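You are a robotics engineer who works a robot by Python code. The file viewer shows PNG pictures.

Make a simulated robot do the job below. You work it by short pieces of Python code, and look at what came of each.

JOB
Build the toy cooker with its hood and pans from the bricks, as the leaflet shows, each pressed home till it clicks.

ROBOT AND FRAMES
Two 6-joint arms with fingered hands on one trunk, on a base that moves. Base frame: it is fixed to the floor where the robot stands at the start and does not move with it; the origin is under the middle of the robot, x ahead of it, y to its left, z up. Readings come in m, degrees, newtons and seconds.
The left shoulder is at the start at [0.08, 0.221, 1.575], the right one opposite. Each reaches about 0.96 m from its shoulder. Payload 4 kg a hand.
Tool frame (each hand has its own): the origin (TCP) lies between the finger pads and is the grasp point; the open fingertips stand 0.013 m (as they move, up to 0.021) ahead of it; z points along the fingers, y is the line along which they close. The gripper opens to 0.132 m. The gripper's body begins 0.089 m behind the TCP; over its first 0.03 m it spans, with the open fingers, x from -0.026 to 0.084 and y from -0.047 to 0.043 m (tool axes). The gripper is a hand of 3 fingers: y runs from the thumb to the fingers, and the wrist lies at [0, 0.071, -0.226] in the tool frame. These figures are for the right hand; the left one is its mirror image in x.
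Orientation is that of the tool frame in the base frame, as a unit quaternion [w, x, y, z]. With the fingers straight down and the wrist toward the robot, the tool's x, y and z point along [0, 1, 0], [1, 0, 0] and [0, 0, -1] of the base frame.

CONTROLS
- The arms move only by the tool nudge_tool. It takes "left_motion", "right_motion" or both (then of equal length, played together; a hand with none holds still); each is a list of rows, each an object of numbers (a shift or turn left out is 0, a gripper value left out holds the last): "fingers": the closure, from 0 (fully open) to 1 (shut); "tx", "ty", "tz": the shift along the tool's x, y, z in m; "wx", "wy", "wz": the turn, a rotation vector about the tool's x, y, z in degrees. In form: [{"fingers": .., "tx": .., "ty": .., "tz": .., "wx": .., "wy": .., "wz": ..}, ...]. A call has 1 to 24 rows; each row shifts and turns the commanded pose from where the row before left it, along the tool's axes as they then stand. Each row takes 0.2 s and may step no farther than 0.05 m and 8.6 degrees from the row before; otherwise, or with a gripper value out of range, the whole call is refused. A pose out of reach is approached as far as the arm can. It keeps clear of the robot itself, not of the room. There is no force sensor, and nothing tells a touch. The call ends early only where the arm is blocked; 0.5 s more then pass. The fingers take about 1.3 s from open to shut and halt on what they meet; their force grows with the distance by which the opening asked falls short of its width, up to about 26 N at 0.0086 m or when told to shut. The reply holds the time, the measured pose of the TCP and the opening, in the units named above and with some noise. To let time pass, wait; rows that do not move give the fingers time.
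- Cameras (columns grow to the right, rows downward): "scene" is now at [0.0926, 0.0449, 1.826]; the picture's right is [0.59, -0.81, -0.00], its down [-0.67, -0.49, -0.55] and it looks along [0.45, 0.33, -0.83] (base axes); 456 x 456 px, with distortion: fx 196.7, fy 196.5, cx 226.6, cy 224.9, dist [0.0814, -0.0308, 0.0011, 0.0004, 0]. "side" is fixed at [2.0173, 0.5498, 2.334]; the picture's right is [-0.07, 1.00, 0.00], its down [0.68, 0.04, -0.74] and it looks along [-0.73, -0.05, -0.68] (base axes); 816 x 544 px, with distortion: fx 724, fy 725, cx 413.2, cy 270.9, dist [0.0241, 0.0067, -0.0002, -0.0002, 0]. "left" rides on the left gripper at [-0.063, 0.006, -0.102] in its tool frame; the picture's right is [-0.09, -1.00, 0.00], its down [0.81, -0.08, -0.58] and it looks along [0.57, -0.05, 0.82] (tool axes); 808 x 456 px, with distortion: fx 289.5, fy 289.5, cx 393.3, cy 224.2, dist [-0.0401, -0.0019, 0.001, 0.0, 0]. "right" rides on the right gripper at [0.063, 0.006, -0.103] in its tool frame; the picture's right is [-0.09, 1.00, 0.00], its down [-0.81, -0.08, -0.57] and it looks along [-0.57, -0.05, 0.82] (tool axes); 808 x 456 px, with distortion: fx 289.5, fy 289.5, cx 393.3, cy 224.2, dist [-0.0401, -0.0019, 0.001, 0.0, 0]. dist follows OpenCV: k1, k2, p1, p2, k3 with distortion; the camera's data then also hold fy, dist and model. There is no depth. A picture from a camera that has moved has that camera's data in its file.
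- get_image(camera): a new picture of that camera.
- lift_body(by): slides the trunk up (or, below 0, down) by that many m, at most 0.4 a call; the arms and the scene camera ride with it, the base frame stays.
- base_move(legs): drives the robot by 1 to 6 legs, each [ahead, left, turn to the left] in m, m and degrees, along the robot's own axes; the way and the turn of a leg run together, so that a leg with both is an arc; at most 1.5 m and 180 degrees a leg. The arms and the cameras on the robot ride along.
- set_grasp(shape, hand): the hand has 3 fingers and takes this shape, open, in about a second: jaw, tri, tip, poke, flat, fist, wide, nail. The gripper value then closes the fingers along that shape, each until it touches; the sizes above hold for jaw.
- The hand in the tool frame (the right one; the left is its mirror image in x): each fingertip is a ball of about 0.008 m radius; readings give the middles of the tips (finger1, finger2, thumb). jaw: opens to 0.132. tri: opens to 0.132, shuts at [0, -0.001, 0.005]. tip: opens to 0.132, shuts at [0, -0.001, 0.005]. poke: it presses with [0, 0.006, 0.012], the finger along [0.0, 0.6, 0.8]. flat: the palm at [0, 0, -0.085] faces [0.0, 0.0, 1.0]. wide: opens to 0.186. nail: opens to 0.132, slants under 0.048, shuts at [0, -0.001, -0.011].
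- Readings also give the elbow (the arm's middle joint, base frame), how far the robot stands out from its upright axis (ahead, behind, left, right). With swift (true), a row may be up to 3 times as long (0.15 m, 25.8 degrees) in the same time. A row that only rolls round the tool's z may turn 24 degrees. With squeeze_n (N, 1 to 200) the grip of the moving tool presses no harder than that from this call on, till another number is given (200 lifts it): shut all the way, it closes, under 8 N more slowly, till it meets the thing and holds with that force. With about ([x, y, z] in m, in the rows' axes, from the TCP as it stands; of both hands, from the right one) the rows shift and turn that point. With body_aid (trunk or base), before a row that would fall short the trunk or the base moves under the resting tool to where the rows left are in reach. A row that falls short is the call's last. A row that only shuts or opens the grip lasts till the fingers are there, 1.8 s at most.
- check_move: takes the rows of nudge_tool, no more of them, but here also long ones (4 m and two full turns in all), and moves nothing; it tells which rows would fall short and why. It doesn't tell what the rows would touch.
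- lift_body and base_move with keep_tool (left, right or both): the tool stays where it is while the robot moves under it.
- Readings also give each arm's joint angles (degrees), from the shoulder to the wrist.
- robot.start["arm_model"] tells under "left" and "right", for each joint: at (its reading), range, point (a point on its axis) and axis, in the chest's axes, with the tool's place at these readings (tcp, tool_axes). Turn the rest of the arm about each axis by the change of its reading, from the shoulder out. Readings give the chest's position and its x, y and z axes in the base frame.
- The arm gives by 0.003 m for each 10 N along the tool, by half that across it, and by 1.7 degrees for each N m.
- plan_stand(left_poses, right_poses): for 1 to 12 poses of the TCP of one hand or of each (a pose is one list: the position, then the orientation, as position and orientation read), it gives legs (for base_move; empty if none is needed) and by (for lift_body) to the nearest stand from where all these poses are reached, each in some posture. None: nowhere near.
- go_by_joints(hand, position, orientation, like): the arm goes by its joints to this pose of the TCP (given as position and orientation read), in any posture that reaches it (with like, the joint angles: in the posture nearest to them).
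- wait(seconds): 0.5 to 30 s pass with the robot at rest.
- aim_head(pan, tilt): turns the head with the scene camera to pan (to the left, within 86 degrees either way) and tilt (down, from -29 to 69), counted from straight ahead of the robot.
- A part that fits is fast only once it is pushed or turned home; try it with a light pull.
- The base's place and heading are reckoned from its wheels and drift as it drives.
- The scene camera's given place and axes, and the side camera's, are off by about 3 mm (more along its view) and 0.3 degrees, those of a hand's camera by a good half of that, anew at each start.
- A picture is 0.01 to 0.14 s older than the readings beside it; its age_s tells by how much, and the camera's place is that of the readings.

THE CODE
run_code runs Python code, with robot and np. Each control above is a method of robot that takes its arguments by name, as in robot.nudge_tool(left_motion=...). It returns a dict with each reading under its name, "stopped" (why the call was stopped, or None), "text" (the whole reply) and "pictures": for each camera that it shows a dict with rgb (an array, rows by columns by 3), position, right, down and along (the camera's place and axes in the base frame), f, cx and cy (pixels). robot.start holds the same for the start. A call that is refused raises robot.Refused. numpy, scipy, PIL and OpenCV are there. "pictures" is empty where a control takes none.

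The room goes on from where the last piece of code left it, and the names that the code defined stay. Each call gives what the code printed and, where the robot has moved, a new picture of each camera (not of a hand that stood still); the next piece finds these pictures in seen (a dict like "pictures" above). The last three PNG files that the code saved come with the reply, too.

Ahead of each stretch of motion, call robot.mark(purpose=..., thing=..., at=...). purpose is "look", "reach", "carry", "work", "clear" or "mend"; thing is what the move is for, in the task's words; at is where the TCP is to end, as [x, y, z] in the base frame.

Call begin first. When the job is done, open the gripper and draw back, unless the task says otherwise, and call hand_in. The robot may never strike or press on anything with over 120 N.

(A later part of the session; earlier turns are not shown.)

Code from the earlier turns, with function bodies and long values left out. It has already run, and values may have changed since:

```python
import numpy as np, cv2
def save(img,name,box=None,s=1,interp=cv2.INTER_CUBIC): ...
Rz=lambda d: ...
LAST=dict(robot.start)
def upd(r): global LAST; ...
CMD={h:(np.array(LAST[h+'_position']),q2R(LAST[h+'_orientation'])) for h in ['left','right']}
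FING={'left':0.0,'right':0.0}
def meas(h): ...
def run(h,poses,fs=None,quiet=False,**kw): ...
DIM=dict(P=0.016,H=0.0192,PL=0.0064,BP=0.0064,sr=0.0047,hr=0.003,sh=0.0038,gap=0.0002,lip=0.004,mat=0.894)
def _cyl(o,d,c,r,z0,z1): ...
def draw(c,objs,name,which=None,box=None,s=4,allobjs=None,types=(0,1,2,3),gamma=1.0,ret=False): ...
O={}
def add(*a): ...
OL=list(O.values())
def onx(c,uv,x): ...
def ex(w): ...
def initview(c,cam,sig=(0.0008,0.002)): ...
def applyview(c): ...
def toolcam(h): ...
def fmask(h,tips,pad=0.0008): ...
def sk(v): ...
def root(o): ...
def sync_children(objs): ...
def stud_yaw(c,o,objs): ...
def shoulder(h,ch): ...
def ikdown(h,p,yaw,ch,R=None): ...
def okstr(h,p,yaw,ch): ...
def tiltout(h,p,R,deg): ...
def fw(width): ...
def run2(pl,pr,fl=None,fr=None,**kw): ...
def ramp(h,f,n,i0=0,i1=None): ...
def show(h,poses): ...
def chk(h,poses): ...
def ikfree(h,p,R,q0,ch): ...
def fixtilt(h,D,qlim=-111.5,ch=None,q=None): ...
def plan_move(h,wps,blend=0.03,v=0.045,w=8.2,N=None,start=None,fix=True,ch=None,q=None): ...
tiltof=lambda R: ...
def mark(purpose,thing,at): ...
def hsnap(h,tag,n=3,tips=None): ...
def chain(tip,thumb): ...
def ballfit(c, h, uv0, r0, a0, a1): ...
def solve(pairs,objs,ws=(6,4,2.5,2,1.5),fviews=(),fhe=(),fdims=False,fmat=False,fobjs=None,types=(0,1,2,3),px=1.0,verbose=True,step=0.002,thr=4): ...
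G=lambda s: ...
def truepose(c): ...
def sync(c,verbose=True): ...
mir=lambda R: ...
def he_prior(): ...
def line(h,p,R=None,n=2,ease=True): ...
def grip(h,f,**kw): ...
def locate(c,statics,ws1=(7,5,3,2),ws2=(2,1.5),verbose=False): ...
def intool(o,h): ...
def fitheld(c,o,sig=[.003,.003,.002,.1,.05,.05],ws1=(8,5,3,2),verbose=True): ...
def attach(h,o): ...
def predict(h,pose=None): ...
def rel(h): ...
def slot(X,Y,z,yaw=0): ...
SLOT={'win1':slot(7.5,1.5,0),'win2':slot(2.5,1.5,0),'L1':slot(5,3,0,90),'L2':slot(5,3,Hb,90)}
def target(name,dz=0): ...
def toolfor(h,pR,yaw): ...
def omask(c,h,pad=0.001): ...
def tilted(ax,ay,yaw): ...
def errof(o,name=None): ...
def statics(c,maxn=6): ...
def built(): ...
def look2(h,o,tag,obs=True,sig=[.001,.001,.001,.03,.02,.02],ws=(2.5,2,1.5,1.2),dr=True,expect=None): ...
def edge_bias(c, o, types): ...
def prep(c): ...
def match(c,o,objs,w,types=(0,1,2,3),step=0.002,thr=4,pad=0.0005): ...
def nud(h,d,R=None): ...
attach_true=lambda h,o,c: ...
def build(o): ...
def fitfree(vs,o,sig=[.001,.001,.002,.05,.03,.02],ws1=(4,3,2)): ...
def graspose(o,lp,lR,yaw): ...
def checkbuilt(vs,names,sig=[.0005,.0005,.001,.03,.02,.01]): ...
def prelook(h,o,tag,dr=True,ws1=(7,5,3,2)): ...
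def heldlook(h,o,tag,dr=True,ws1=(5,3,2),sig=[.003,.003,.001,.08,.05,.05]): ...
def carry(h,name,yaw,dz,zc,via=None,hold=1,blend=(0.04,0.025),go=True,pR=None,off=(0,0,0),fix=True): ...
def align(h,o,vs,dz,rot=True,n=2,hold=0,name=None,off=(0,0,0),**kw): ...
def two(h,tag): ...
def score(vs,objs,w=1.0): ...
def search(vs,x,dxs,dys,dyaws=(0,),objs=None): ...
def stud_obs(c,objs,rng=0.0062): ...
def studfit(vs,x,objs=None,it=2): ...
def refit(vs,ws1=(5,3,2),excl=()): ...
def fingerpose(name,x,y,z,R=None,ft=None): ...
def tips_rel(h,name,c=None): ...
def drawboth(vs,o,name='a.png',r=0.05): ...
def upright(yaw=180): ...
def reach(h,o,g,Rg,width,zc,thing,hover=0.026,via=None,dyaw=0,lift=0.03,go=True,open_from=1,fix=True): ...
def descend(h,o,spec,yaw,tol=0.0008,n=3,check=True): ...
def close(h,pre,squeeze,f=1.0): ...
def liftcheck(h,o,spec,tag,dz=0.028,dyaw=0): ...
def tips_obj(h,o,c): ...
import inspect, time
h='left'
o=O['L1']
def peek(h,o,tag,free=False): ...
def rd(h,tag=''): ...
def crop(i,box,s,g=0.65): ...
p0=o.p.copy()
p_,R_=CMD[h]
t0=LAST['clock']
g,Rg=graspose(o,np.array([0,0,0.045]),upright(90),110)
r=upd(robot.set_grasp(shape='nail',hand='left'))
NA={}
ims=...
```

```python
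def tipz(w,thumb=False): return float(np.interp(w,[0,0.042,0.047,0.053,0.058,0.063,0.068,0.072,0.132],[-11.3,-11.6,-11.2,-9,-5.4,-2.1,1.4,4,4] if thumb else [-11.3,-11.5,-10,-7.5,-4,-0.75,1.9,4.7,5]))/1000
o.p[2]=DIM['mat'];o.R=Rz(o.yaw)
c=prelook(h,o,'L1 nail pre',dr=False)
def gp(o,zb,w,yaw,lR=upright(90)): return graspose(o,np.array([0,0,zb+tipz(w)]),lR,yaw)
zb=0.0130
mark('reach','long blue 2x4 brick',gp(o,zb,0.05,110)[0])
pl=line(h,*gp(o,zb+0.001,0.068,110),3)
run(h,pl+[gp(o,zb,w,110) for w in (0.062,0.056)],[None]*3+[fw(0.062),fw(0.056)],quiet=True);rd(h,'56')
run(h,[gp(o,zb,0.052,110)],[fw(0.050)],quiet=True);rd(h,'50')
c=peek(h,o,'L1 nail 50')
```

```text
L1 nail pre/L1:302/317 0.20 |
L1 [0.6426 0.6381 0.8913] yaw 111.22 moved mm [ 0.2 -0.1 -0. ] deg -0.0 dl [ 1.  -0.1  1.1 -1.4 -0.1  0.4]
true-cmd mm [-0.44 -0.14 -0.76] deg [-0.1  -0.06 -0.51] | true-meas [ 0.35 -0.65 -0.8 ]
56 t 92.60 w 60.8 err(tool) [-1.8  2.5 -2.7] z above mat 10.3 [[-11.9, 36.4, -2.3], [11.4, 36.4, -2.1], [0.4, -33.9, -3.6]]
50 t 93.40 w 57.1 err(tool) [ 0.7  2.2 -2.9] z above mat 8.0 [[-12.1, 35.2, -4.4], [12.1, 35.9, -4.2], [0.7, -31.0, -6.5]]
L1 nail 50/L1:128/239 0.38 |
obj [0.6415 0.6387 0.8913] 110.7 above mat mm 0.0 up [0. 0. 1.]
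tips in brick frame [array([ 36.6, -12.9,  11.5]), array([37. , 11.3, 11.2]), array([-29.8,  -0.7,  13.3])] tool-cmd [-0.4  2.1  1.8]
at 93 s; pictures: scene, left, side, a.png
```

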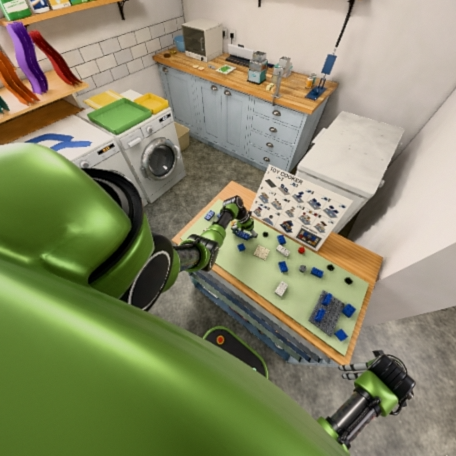

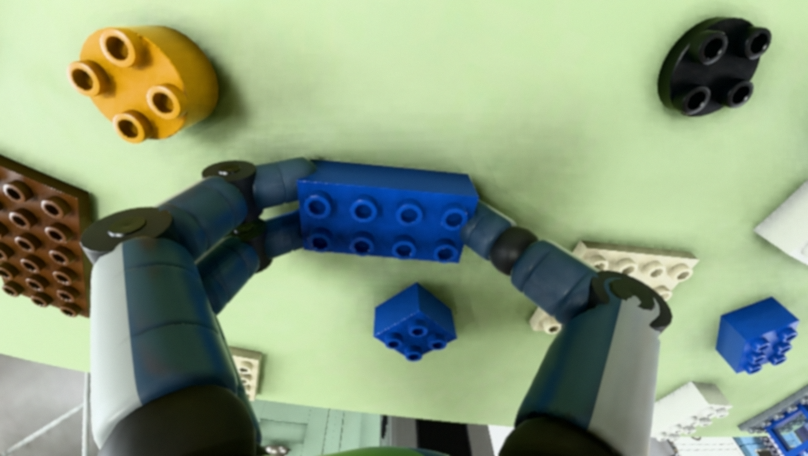

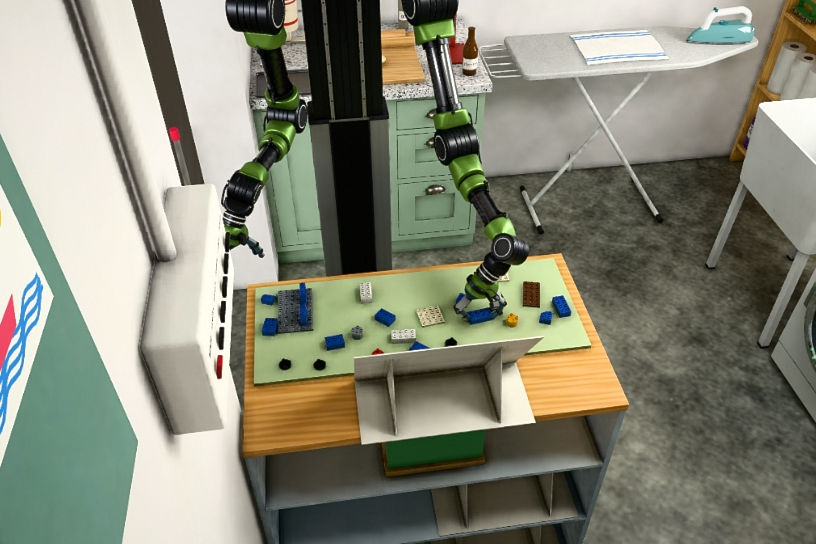

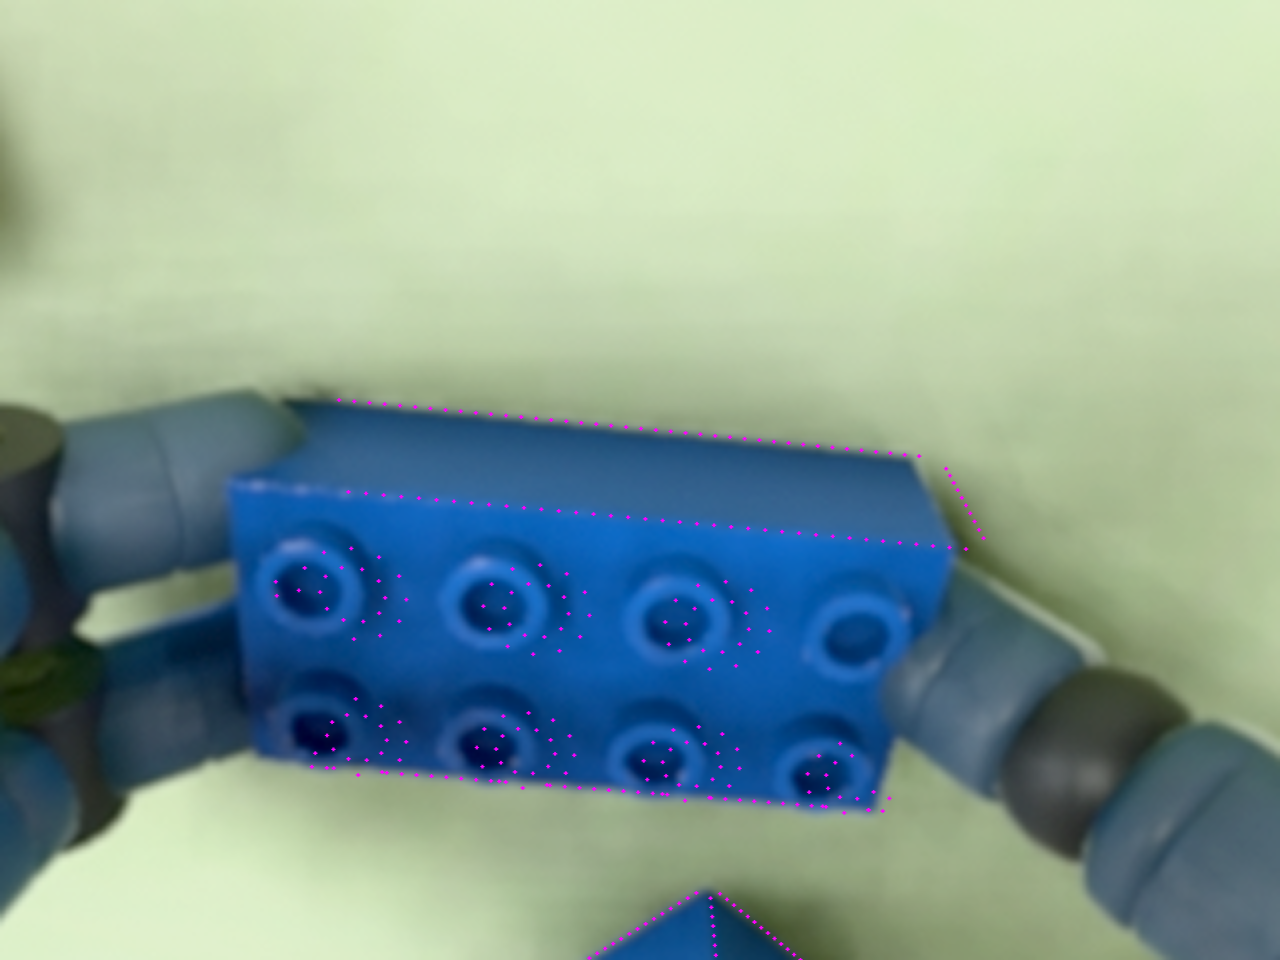

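```python
def lockfit(c,o,free=False,rng=0.005):
    best=None;p0=o.p.copy()
    for dx in np.arange(-rng,rng+1e-6,0.001):
        for dz in (np.arange(-0.006,0.0061,0.0015) if free else [0]):
            o.p=p0+c_y*dx+[0,0,dz];s=score([c],[o])
            if best is None or s>best[0]: best=(s,o.p.copy())
    o.p=best[1];return best[0]
o.p=o.p+o.R[:,0]*0.0035;solve([(c,[o])],OL,ws=(2,1.5,1.2),fobjs={o:None});tips_obj(h,o,c);print(o.p)
p_,R_=CMD[h];mark('carry','long blue 2x4 brick',p_+[0,0,0.01])
run(h,[(p_+[0,0,0.004],R_),(p_+[0,0,0.010],R_)],quiet=True);rd(h,'up10')
o.p=o.p+[0,0,0.004]
c=peek(h,o,'L1 nail up10',True)
```

```text
L1 nail 50/L1:224/227 0.32 |
tips in brick frame [array([ 33. , -12.8,  11.5]), array([33.4, 11.4, 11.2]), array([-33.4,  -0.7,  13.3])] tool-cmd [-0.4  2.1  1.8]
[0.6403 0.642  0.8913]
up10 t 94.40 w 54.3 err(tool) [-1.5  0.7 -0.5] z above mat 15.5 [[-12.3, 34.7, -5.5], [12.0, 35.0, -5.8], [-0.1, -33.1, -8.0]]
L1 nail up10/L1:118/236 0.71 |
obj [0.6406 0.6414 0.8959] 110.8 above mat mm 4.7 up [ 0.006 -0.019  1.   ]
tips in brick frame [array([ 32.1, -12.9,  15.1]), array([32.2, 11.4, 15.4]), array([-35.7,  -1.2,  19. ])] tool-cmd [-0.1  0.7 -0.2]
at 94 s; pictures: scene, left, side, a.png
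```

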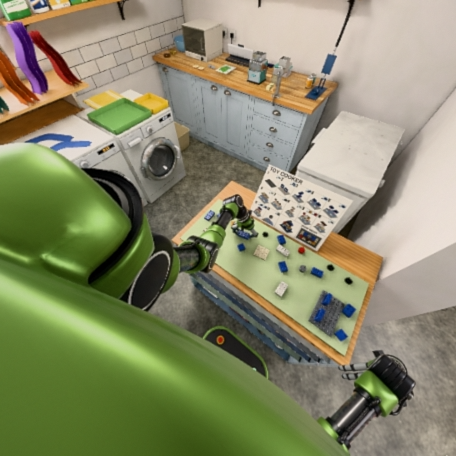

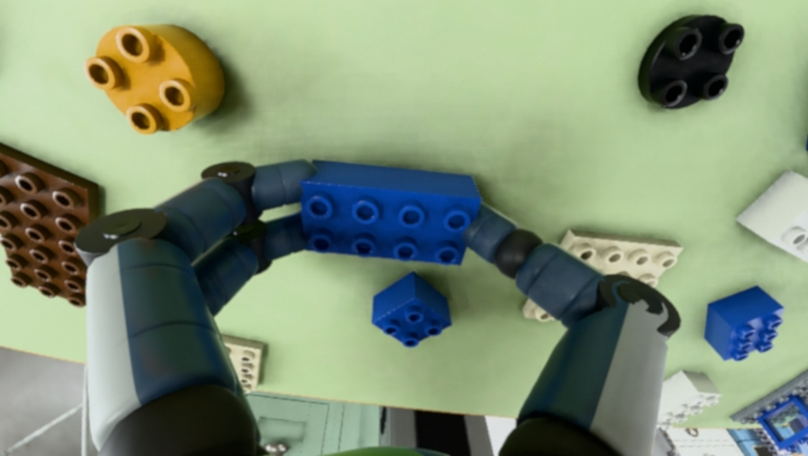

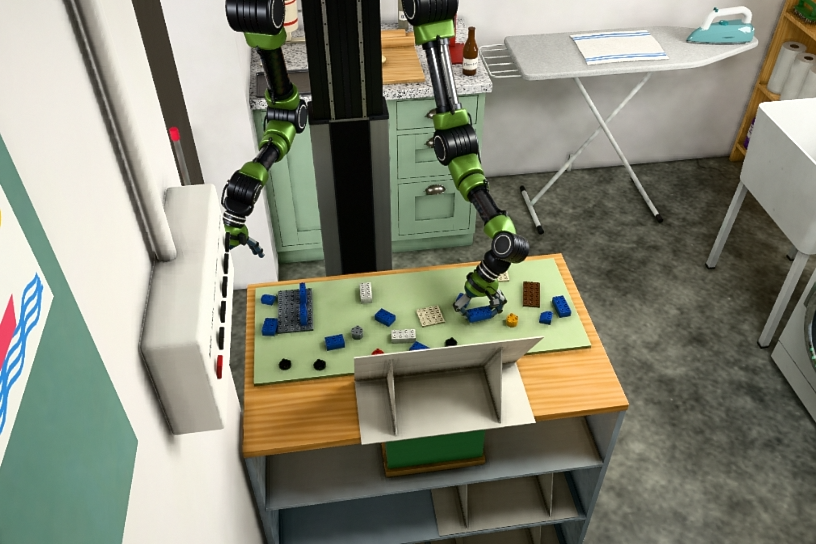

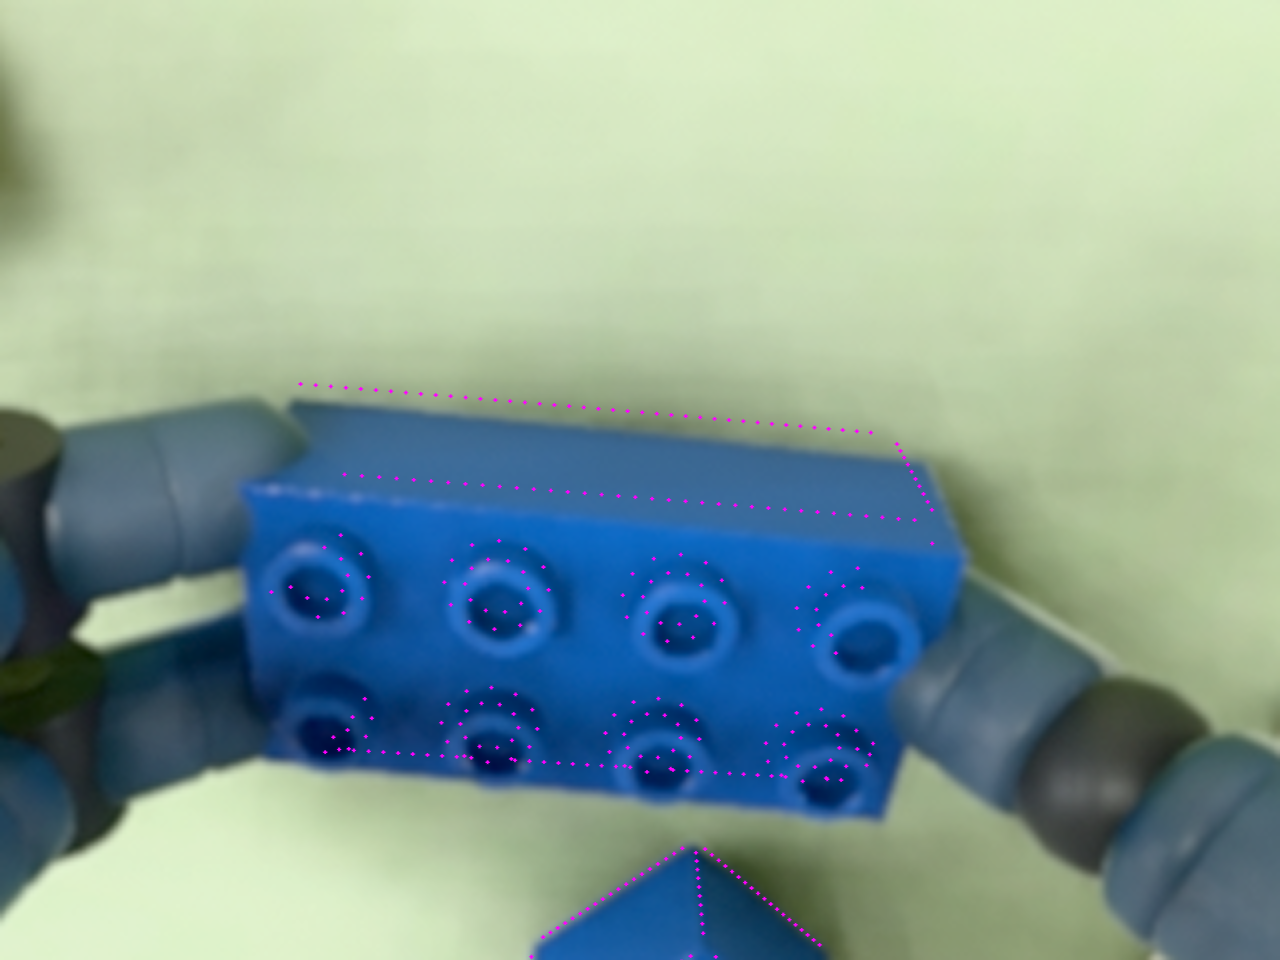

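```python
def coarse(vs,o,A,rs=(0.002,0.005,0.006),st=0.0015,w=1.5):
    # coordinate search of the part's place along the columns of A
    best=(score(vs,[o],w),o.p.copy());p0=o.p.copy()
    gs=[np.arange(-np.floor(r/st+1e-9),np.floor(r/st+1e-9)+1)*st for r in rs]
    for a in gs[0]:
        for b in gs[1]:
            for d in gs[2]:
                o.p=p0+A@np.array([a,b,d]);s=score(vs,[o],w)
                if s>best[0]: best=(s,o.p.copy())
    o.p=best[1];return best[0]
t0=time.time();o.R=Rz(110.8)
print(coarse([c],o,truepose(c)[1],(0,0.003,0.006)),time.time()-t0)
fitheld(c,o,[.002,.002,.003,.05,.05,.03],(2,2));print('above mat',(o.p[2]-DIM['mat'])*1000,o.R[:,2]);tips_obj(h,o,c)
sync(c);attach_true(h,o,c);o.state='held';rel(h)
draw(c,OL,'a.png',box=(240,60,560,300),s=4,gamma=0.7)
```

```text
0.6476154810229504 0.7968840599060059
L1 nail up10/L1:224/232 0.16 |
above mat 9.250709987913774 [-0.0108  0.0407  0.9991]
tips in brick frame [array([ 33.3, -13.1,  12.6]), array([33.6, 11.2, 12.8]), array([-34.5,  -0.9,  12.3])] tool-cmd [-0.1  0.7 -0.2]
true-cmd mm [-0.1   0.74 -0.17] deg [-0.07 -0.1   0.02] | true-meas [-1.23 -0.45 -0.62]
L1 in tool mm [0.87 0.9  5.66] z-axis tilt [-0.33  2.29] yaw 89.96
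at 94 s; pictures: a.png
```

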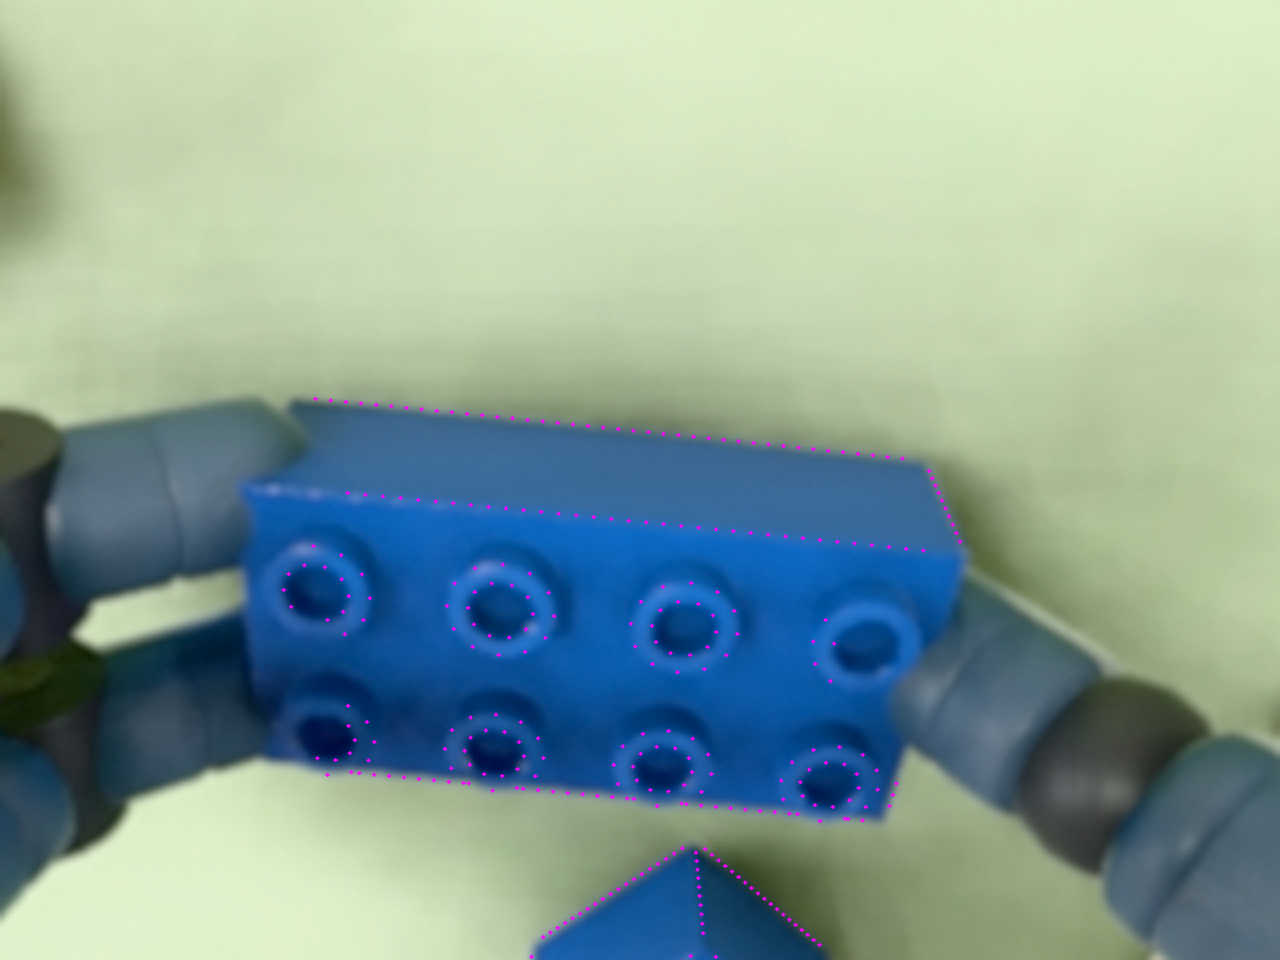

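```python
chain_old=chain if 'chain_old' not in globals() else chain_old
TH=[66,60]
def chain(tip,thumb):
    pts,rs=chain_old([tip[0],tip[1],0.004 if thumb else 0.005],thumb)
    k=np.clip(((0.004 if thumb else 0.005)-tip[2])/0.016,0,1.1)
    if k<0.12: return chain_old(tip,thumb)
    s=-1 if thumb else 1;P=[np.array([p[1]*s,p[2]]) for p in pts]
    th0=np.arctan2(P[1][0]-P[0][0],P[0][1]-P[1][1]);th=th0+(np.radians(TH[int(thumb)])-th0)*k
    t=np.array([tip[1]*s,tip[2]]);j=t+0.0235*np.array([np.sin(th),-np.cos(th)])
    l1,l2=(0.049,0.034) if thumb else (0.0475,0.031);b=P[3];d=j-b;D=min(np.linalg.norm(d),l1+l2-1e-5);u=d/np.linalg.norm(d)
    a=(l1*l1-l2*l2+D*D)/(2*D);m=b+a*u+np.sqrt(max(l1*l1-a*a,0))*np.array([u[1],-u[0]])
    return [np.array([pp[0],q[0]*s,q[1]]) for pp,q in zip(pts,[t,j,m,b])],rs
ims=[]
for v in (NA[0.042],NA[0.053],NA[0.063],c):
    m=fmask('left',v['tips']);im=(255*(v['rgb']/255.)**0.6).astype(np.uint8).copy();im=cv2.resize(im,None,fx=1.5,fy=1.5)
    cs,_=cv2.findContours(cv2.resize(m.astype(np.uint8),None,fx=1.5,fy=1.5),cv2.RETR_LIST,cv2.CHAIN_APPROX_NONE);cv2.drawContours(im,cs,-1,(255,0,255),1);ims.append(im[150:650,100:1060])
save(np.concatenate([np.concatenate(ims[:2],1),np.concatenate(ims[2:],1)],0),'a.png')
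```

```text
at 94 s; pictures: a.png
```

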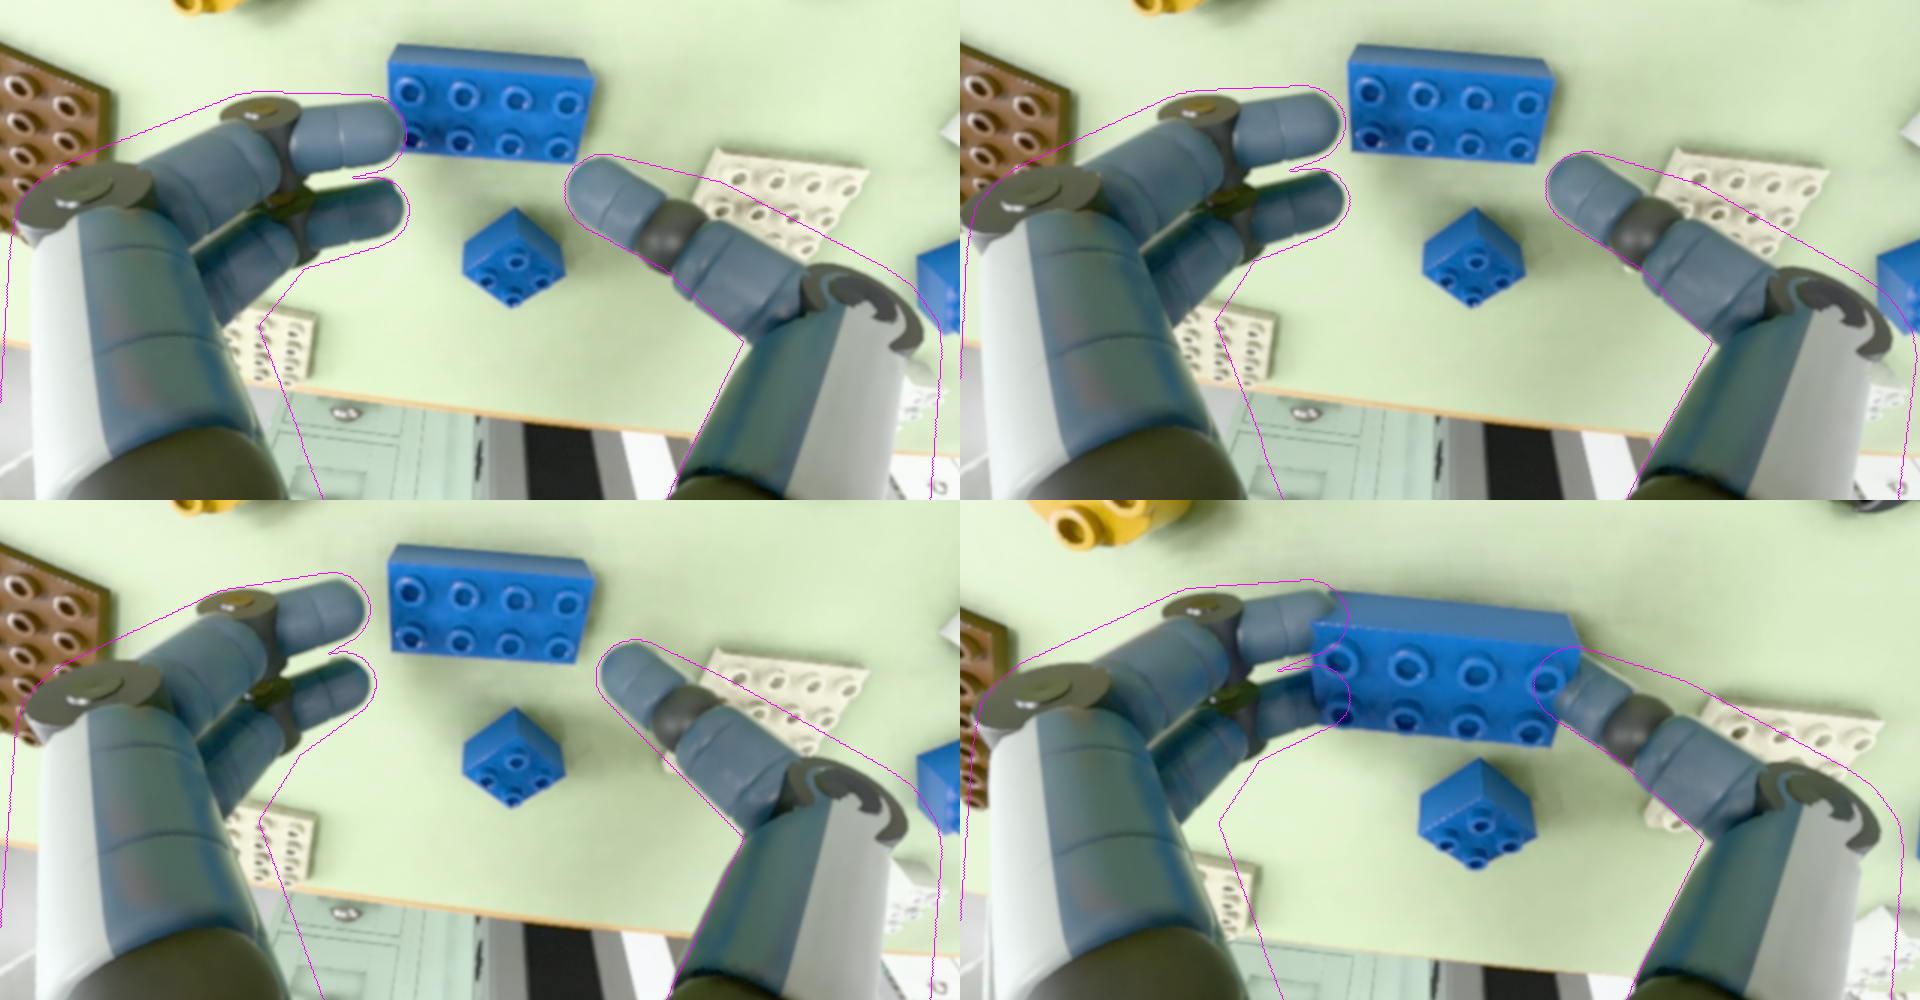

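```python
TH=[62,48]
p_,R_=CMD[h];mark('carry','long blue 2x4 brick',toolfor(h,target('L1',0.0033),101)[0])
run(h,[(p_+[0,-0.001,0.012],R_),(p_+[0,-0.006,0.030],R_),(p_+[0,-0.014,0.044],R_)],quiet=True);rd(h,'up')
predict(h,meas(h));c=heldlook(h,o,'L1 high',ws1=(4,3,2));tips_obj(h,o,c)
```

```text
up t 95.50 w 54.3 err(tool) [-0.6 -0.2 -0.7] z above mat 59.6 [[-12.3, 34.7, -5.5], [12.0, 35.0, -5.8], [0.4, -34.4, -8.3]]
L1 high/L1:224/241 0.20 |
moved [-0.2 -0.7 -0.6] [ 0.2 -0.   0.1]
true-cmd mm [ 0.52 -0.49  0.2 ] deg [ 0.09  0.01 -0.05] | true-meas [-0.11 -0.54 -0.52]
L1 in tool mm [0.98 0.77 5.71] z-axis tilt [-0.53  2.37] yaw 89.87
tips in brick frame [array([ 33.4, -13.2,  12.7]), array([33.8, 11.1, 12.8]), array([-35.7,  -0.4,  12.5])] tool-cmd [0. 0. 0.]
at 96 s; pictures: scene, left, side, a.png
```

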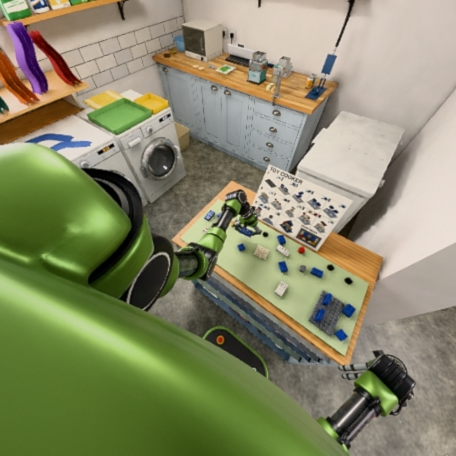

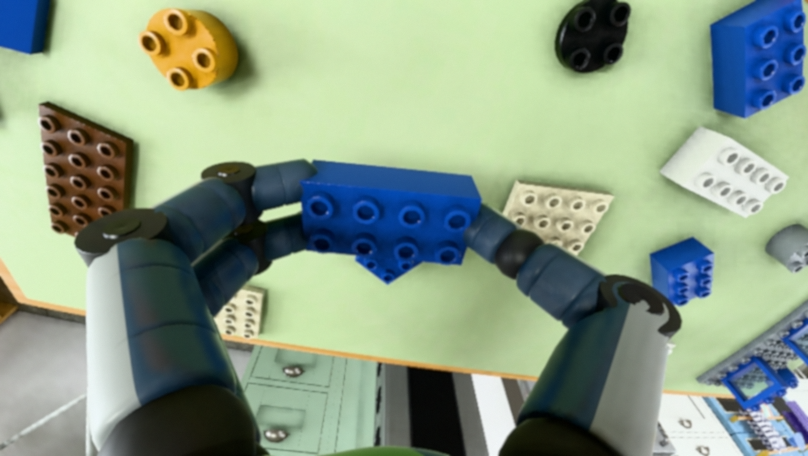

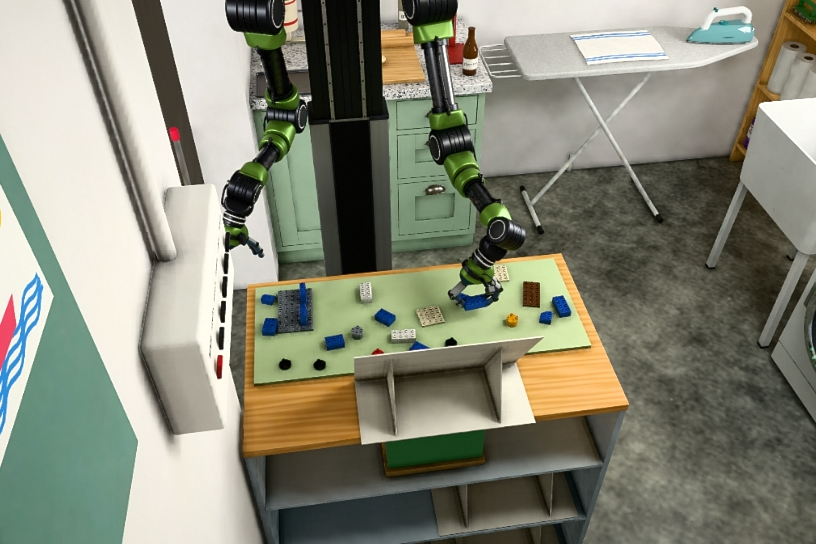

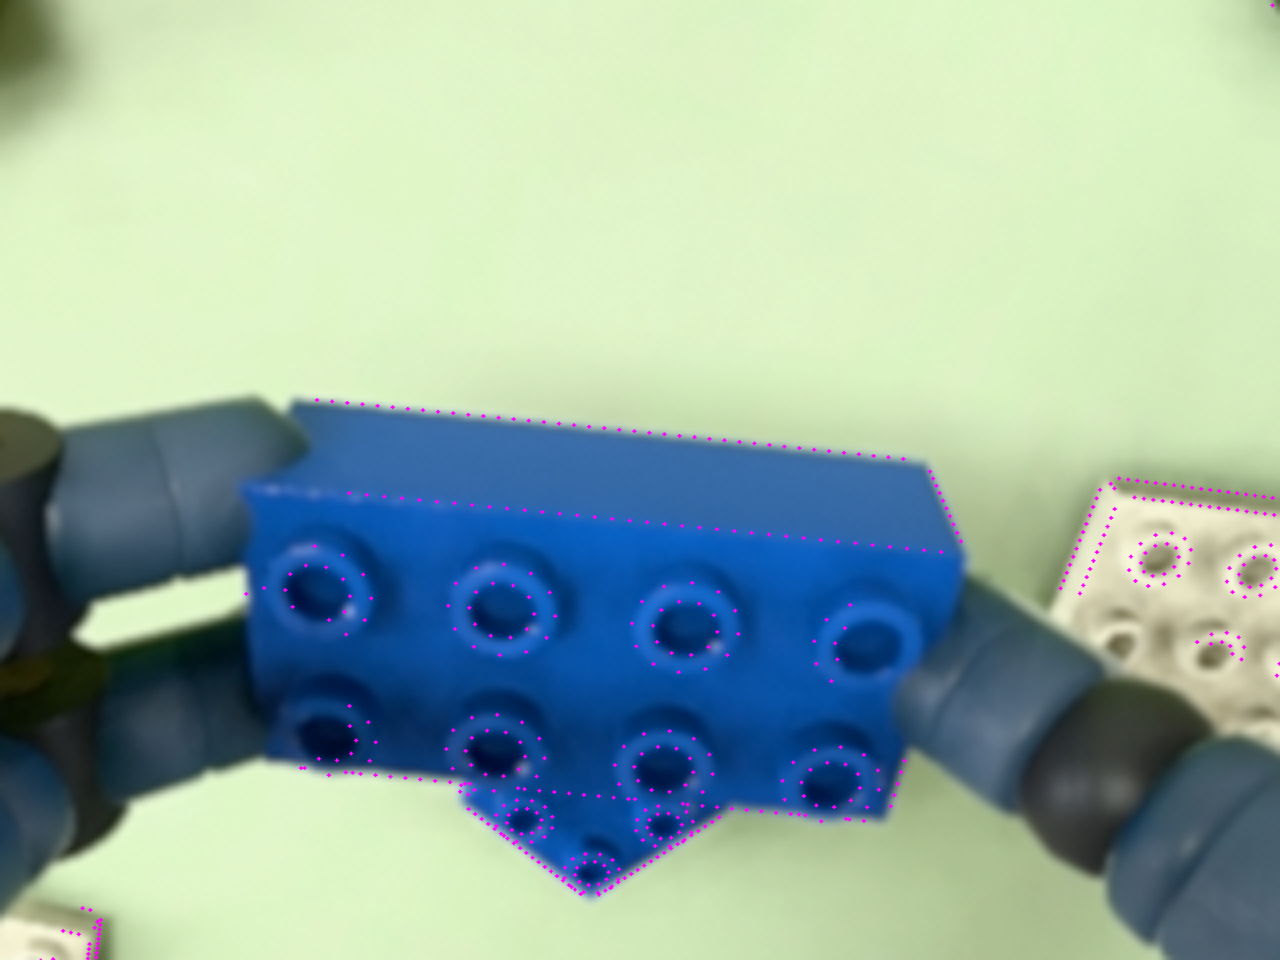

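```python
pl=carry(h,'L1',101,0.011,0.958)
vs=look2(h,o,'L1 hover');rd(h)
```

```text
left 15 rows; max err 0.0000 q4 min 42 q6 min -90.2 q7 [ 86. 114.] bad rows [] z min 0.914
left t=99.9 pos [0.6484 0.1363 0.9136] err mm [ 3.   2.  -0.7] rot err [ 0.12 -0.04  0.53] grip 0.0478 q [-42.2, 31.2, 0.0, 42.8, 34.8, -52.2, 114.8] chest z 1.5746 stopped None
L1 hover/L1:44/222 0.75 | L1 hover/plate:273/738 0.73 | L1 hover obs/L1:110/179 0.66 | L1 hover obs/plate:583/783 0.63 |
ERR (array([ 3.25,  0.43, 10.94]), array([-0.01,  0.27,  0.49])) sd [0.42 0.38 0.32] | plate [0.6447 0.1352 0.8913] 10.66 | tool-cmd (plate axes) [ 3.58  0.56 -0.46] in tool [0.95 0.68 5.31]
 t 99.90 w 47.8 err(tool) [-3.3  1.4  0.8] z above mat 22.3 [[-12.1, 28.4, -11.8], [11.9, 36.7, -9.3], [-0.1, -33.0, -11.7]]
at 100 s; pictures: scene, left, side, a.png
```

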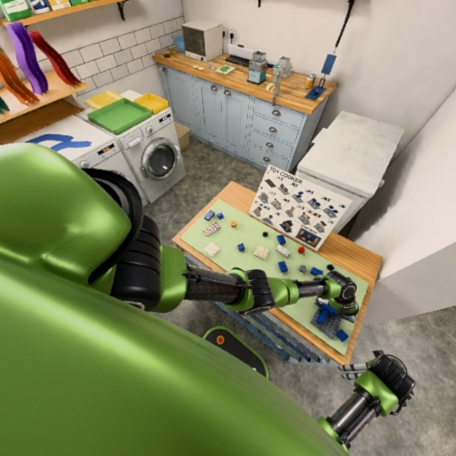

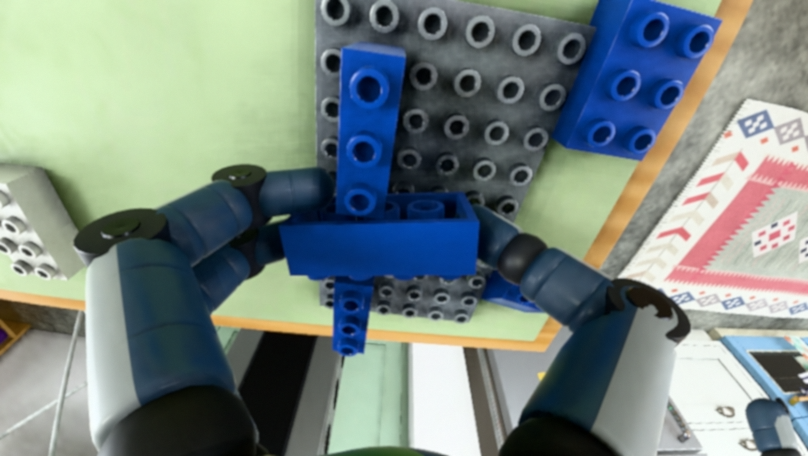

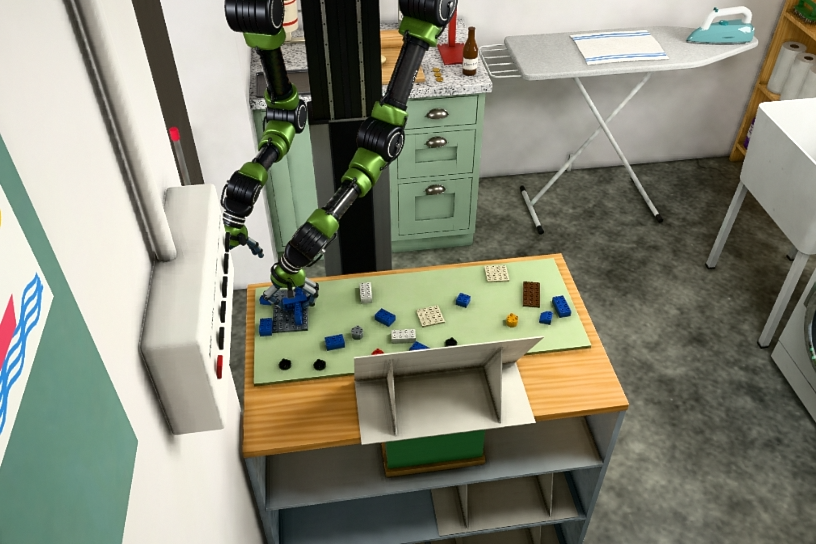

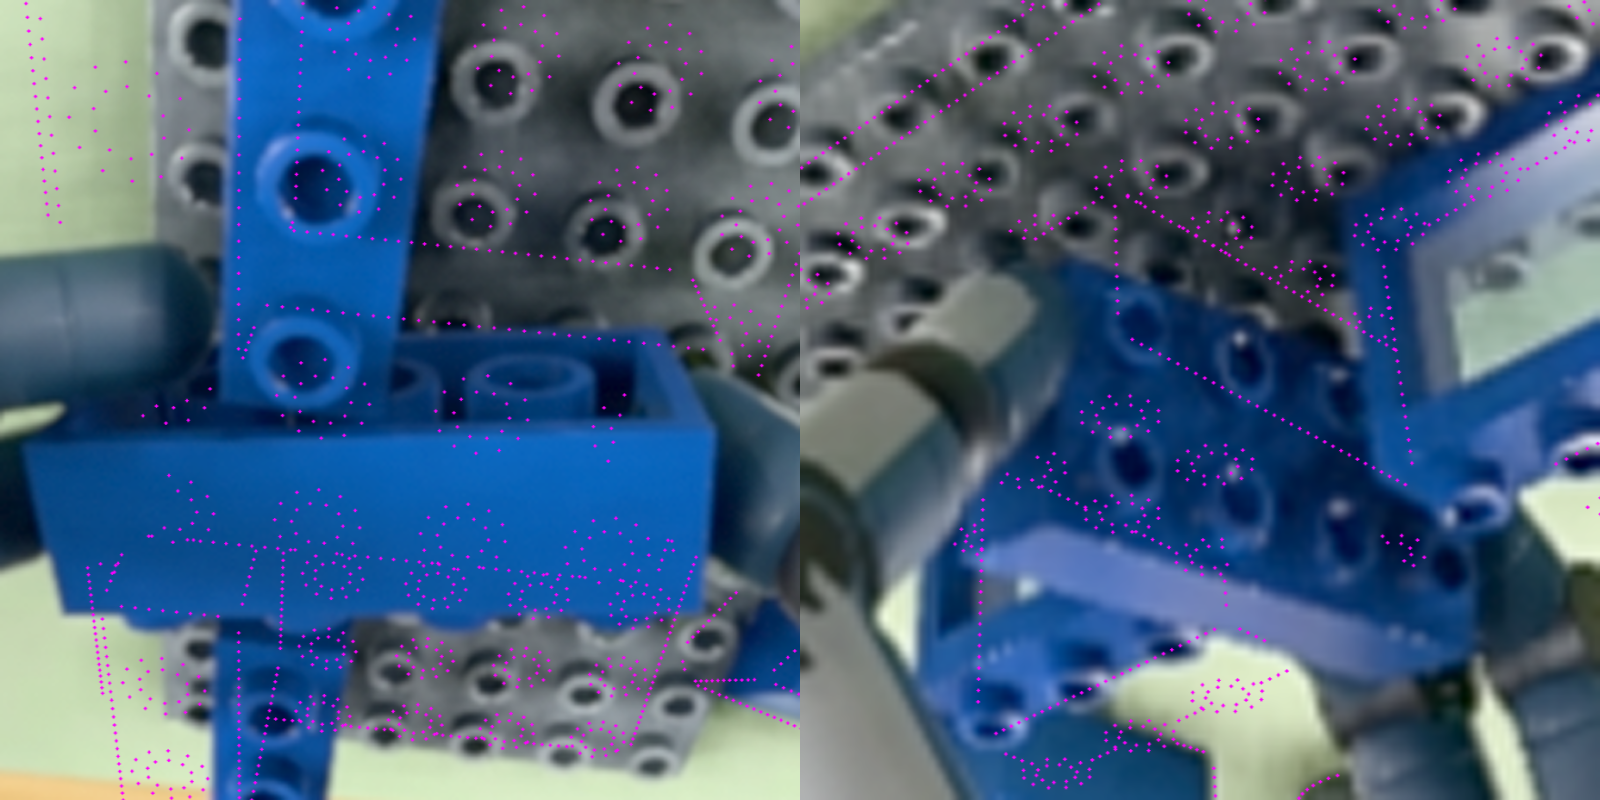

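```python
print({k:(v[0]*1000).round(1).tolist()+[round(float(np.degrees(np.arctan2(v[1][1,0],v[1][0,0]))))] for k,v in SLOT.items()},O['win1'].nx,O['win1'].ny)
save(cv2.resize((255*(vs[1]['rgb']/255.)**0.75).astype(np.uint8),None,fx=2,fy=2,interpolation=cv2.INTER_CUBIC),'a.png')
save(cv2.resize((255*(vs[0]['rgb']/255.)**0.75).astype(np.uint8),None,fx=2,fy=2,interpolation=cv2.INTER_CUBIC),'b.png')
```

```text
{'win1': [-40.0, 24.0, 6.4, 0], 'win2': [40.0, 24.0, 6.4, 0], 'L1': [0.0, 0.0, 6.4, 90], 'L2': [0.0, 0.0, 25.6, 90]} 3 1
at 100 s; pictures: a.png, b.png
```

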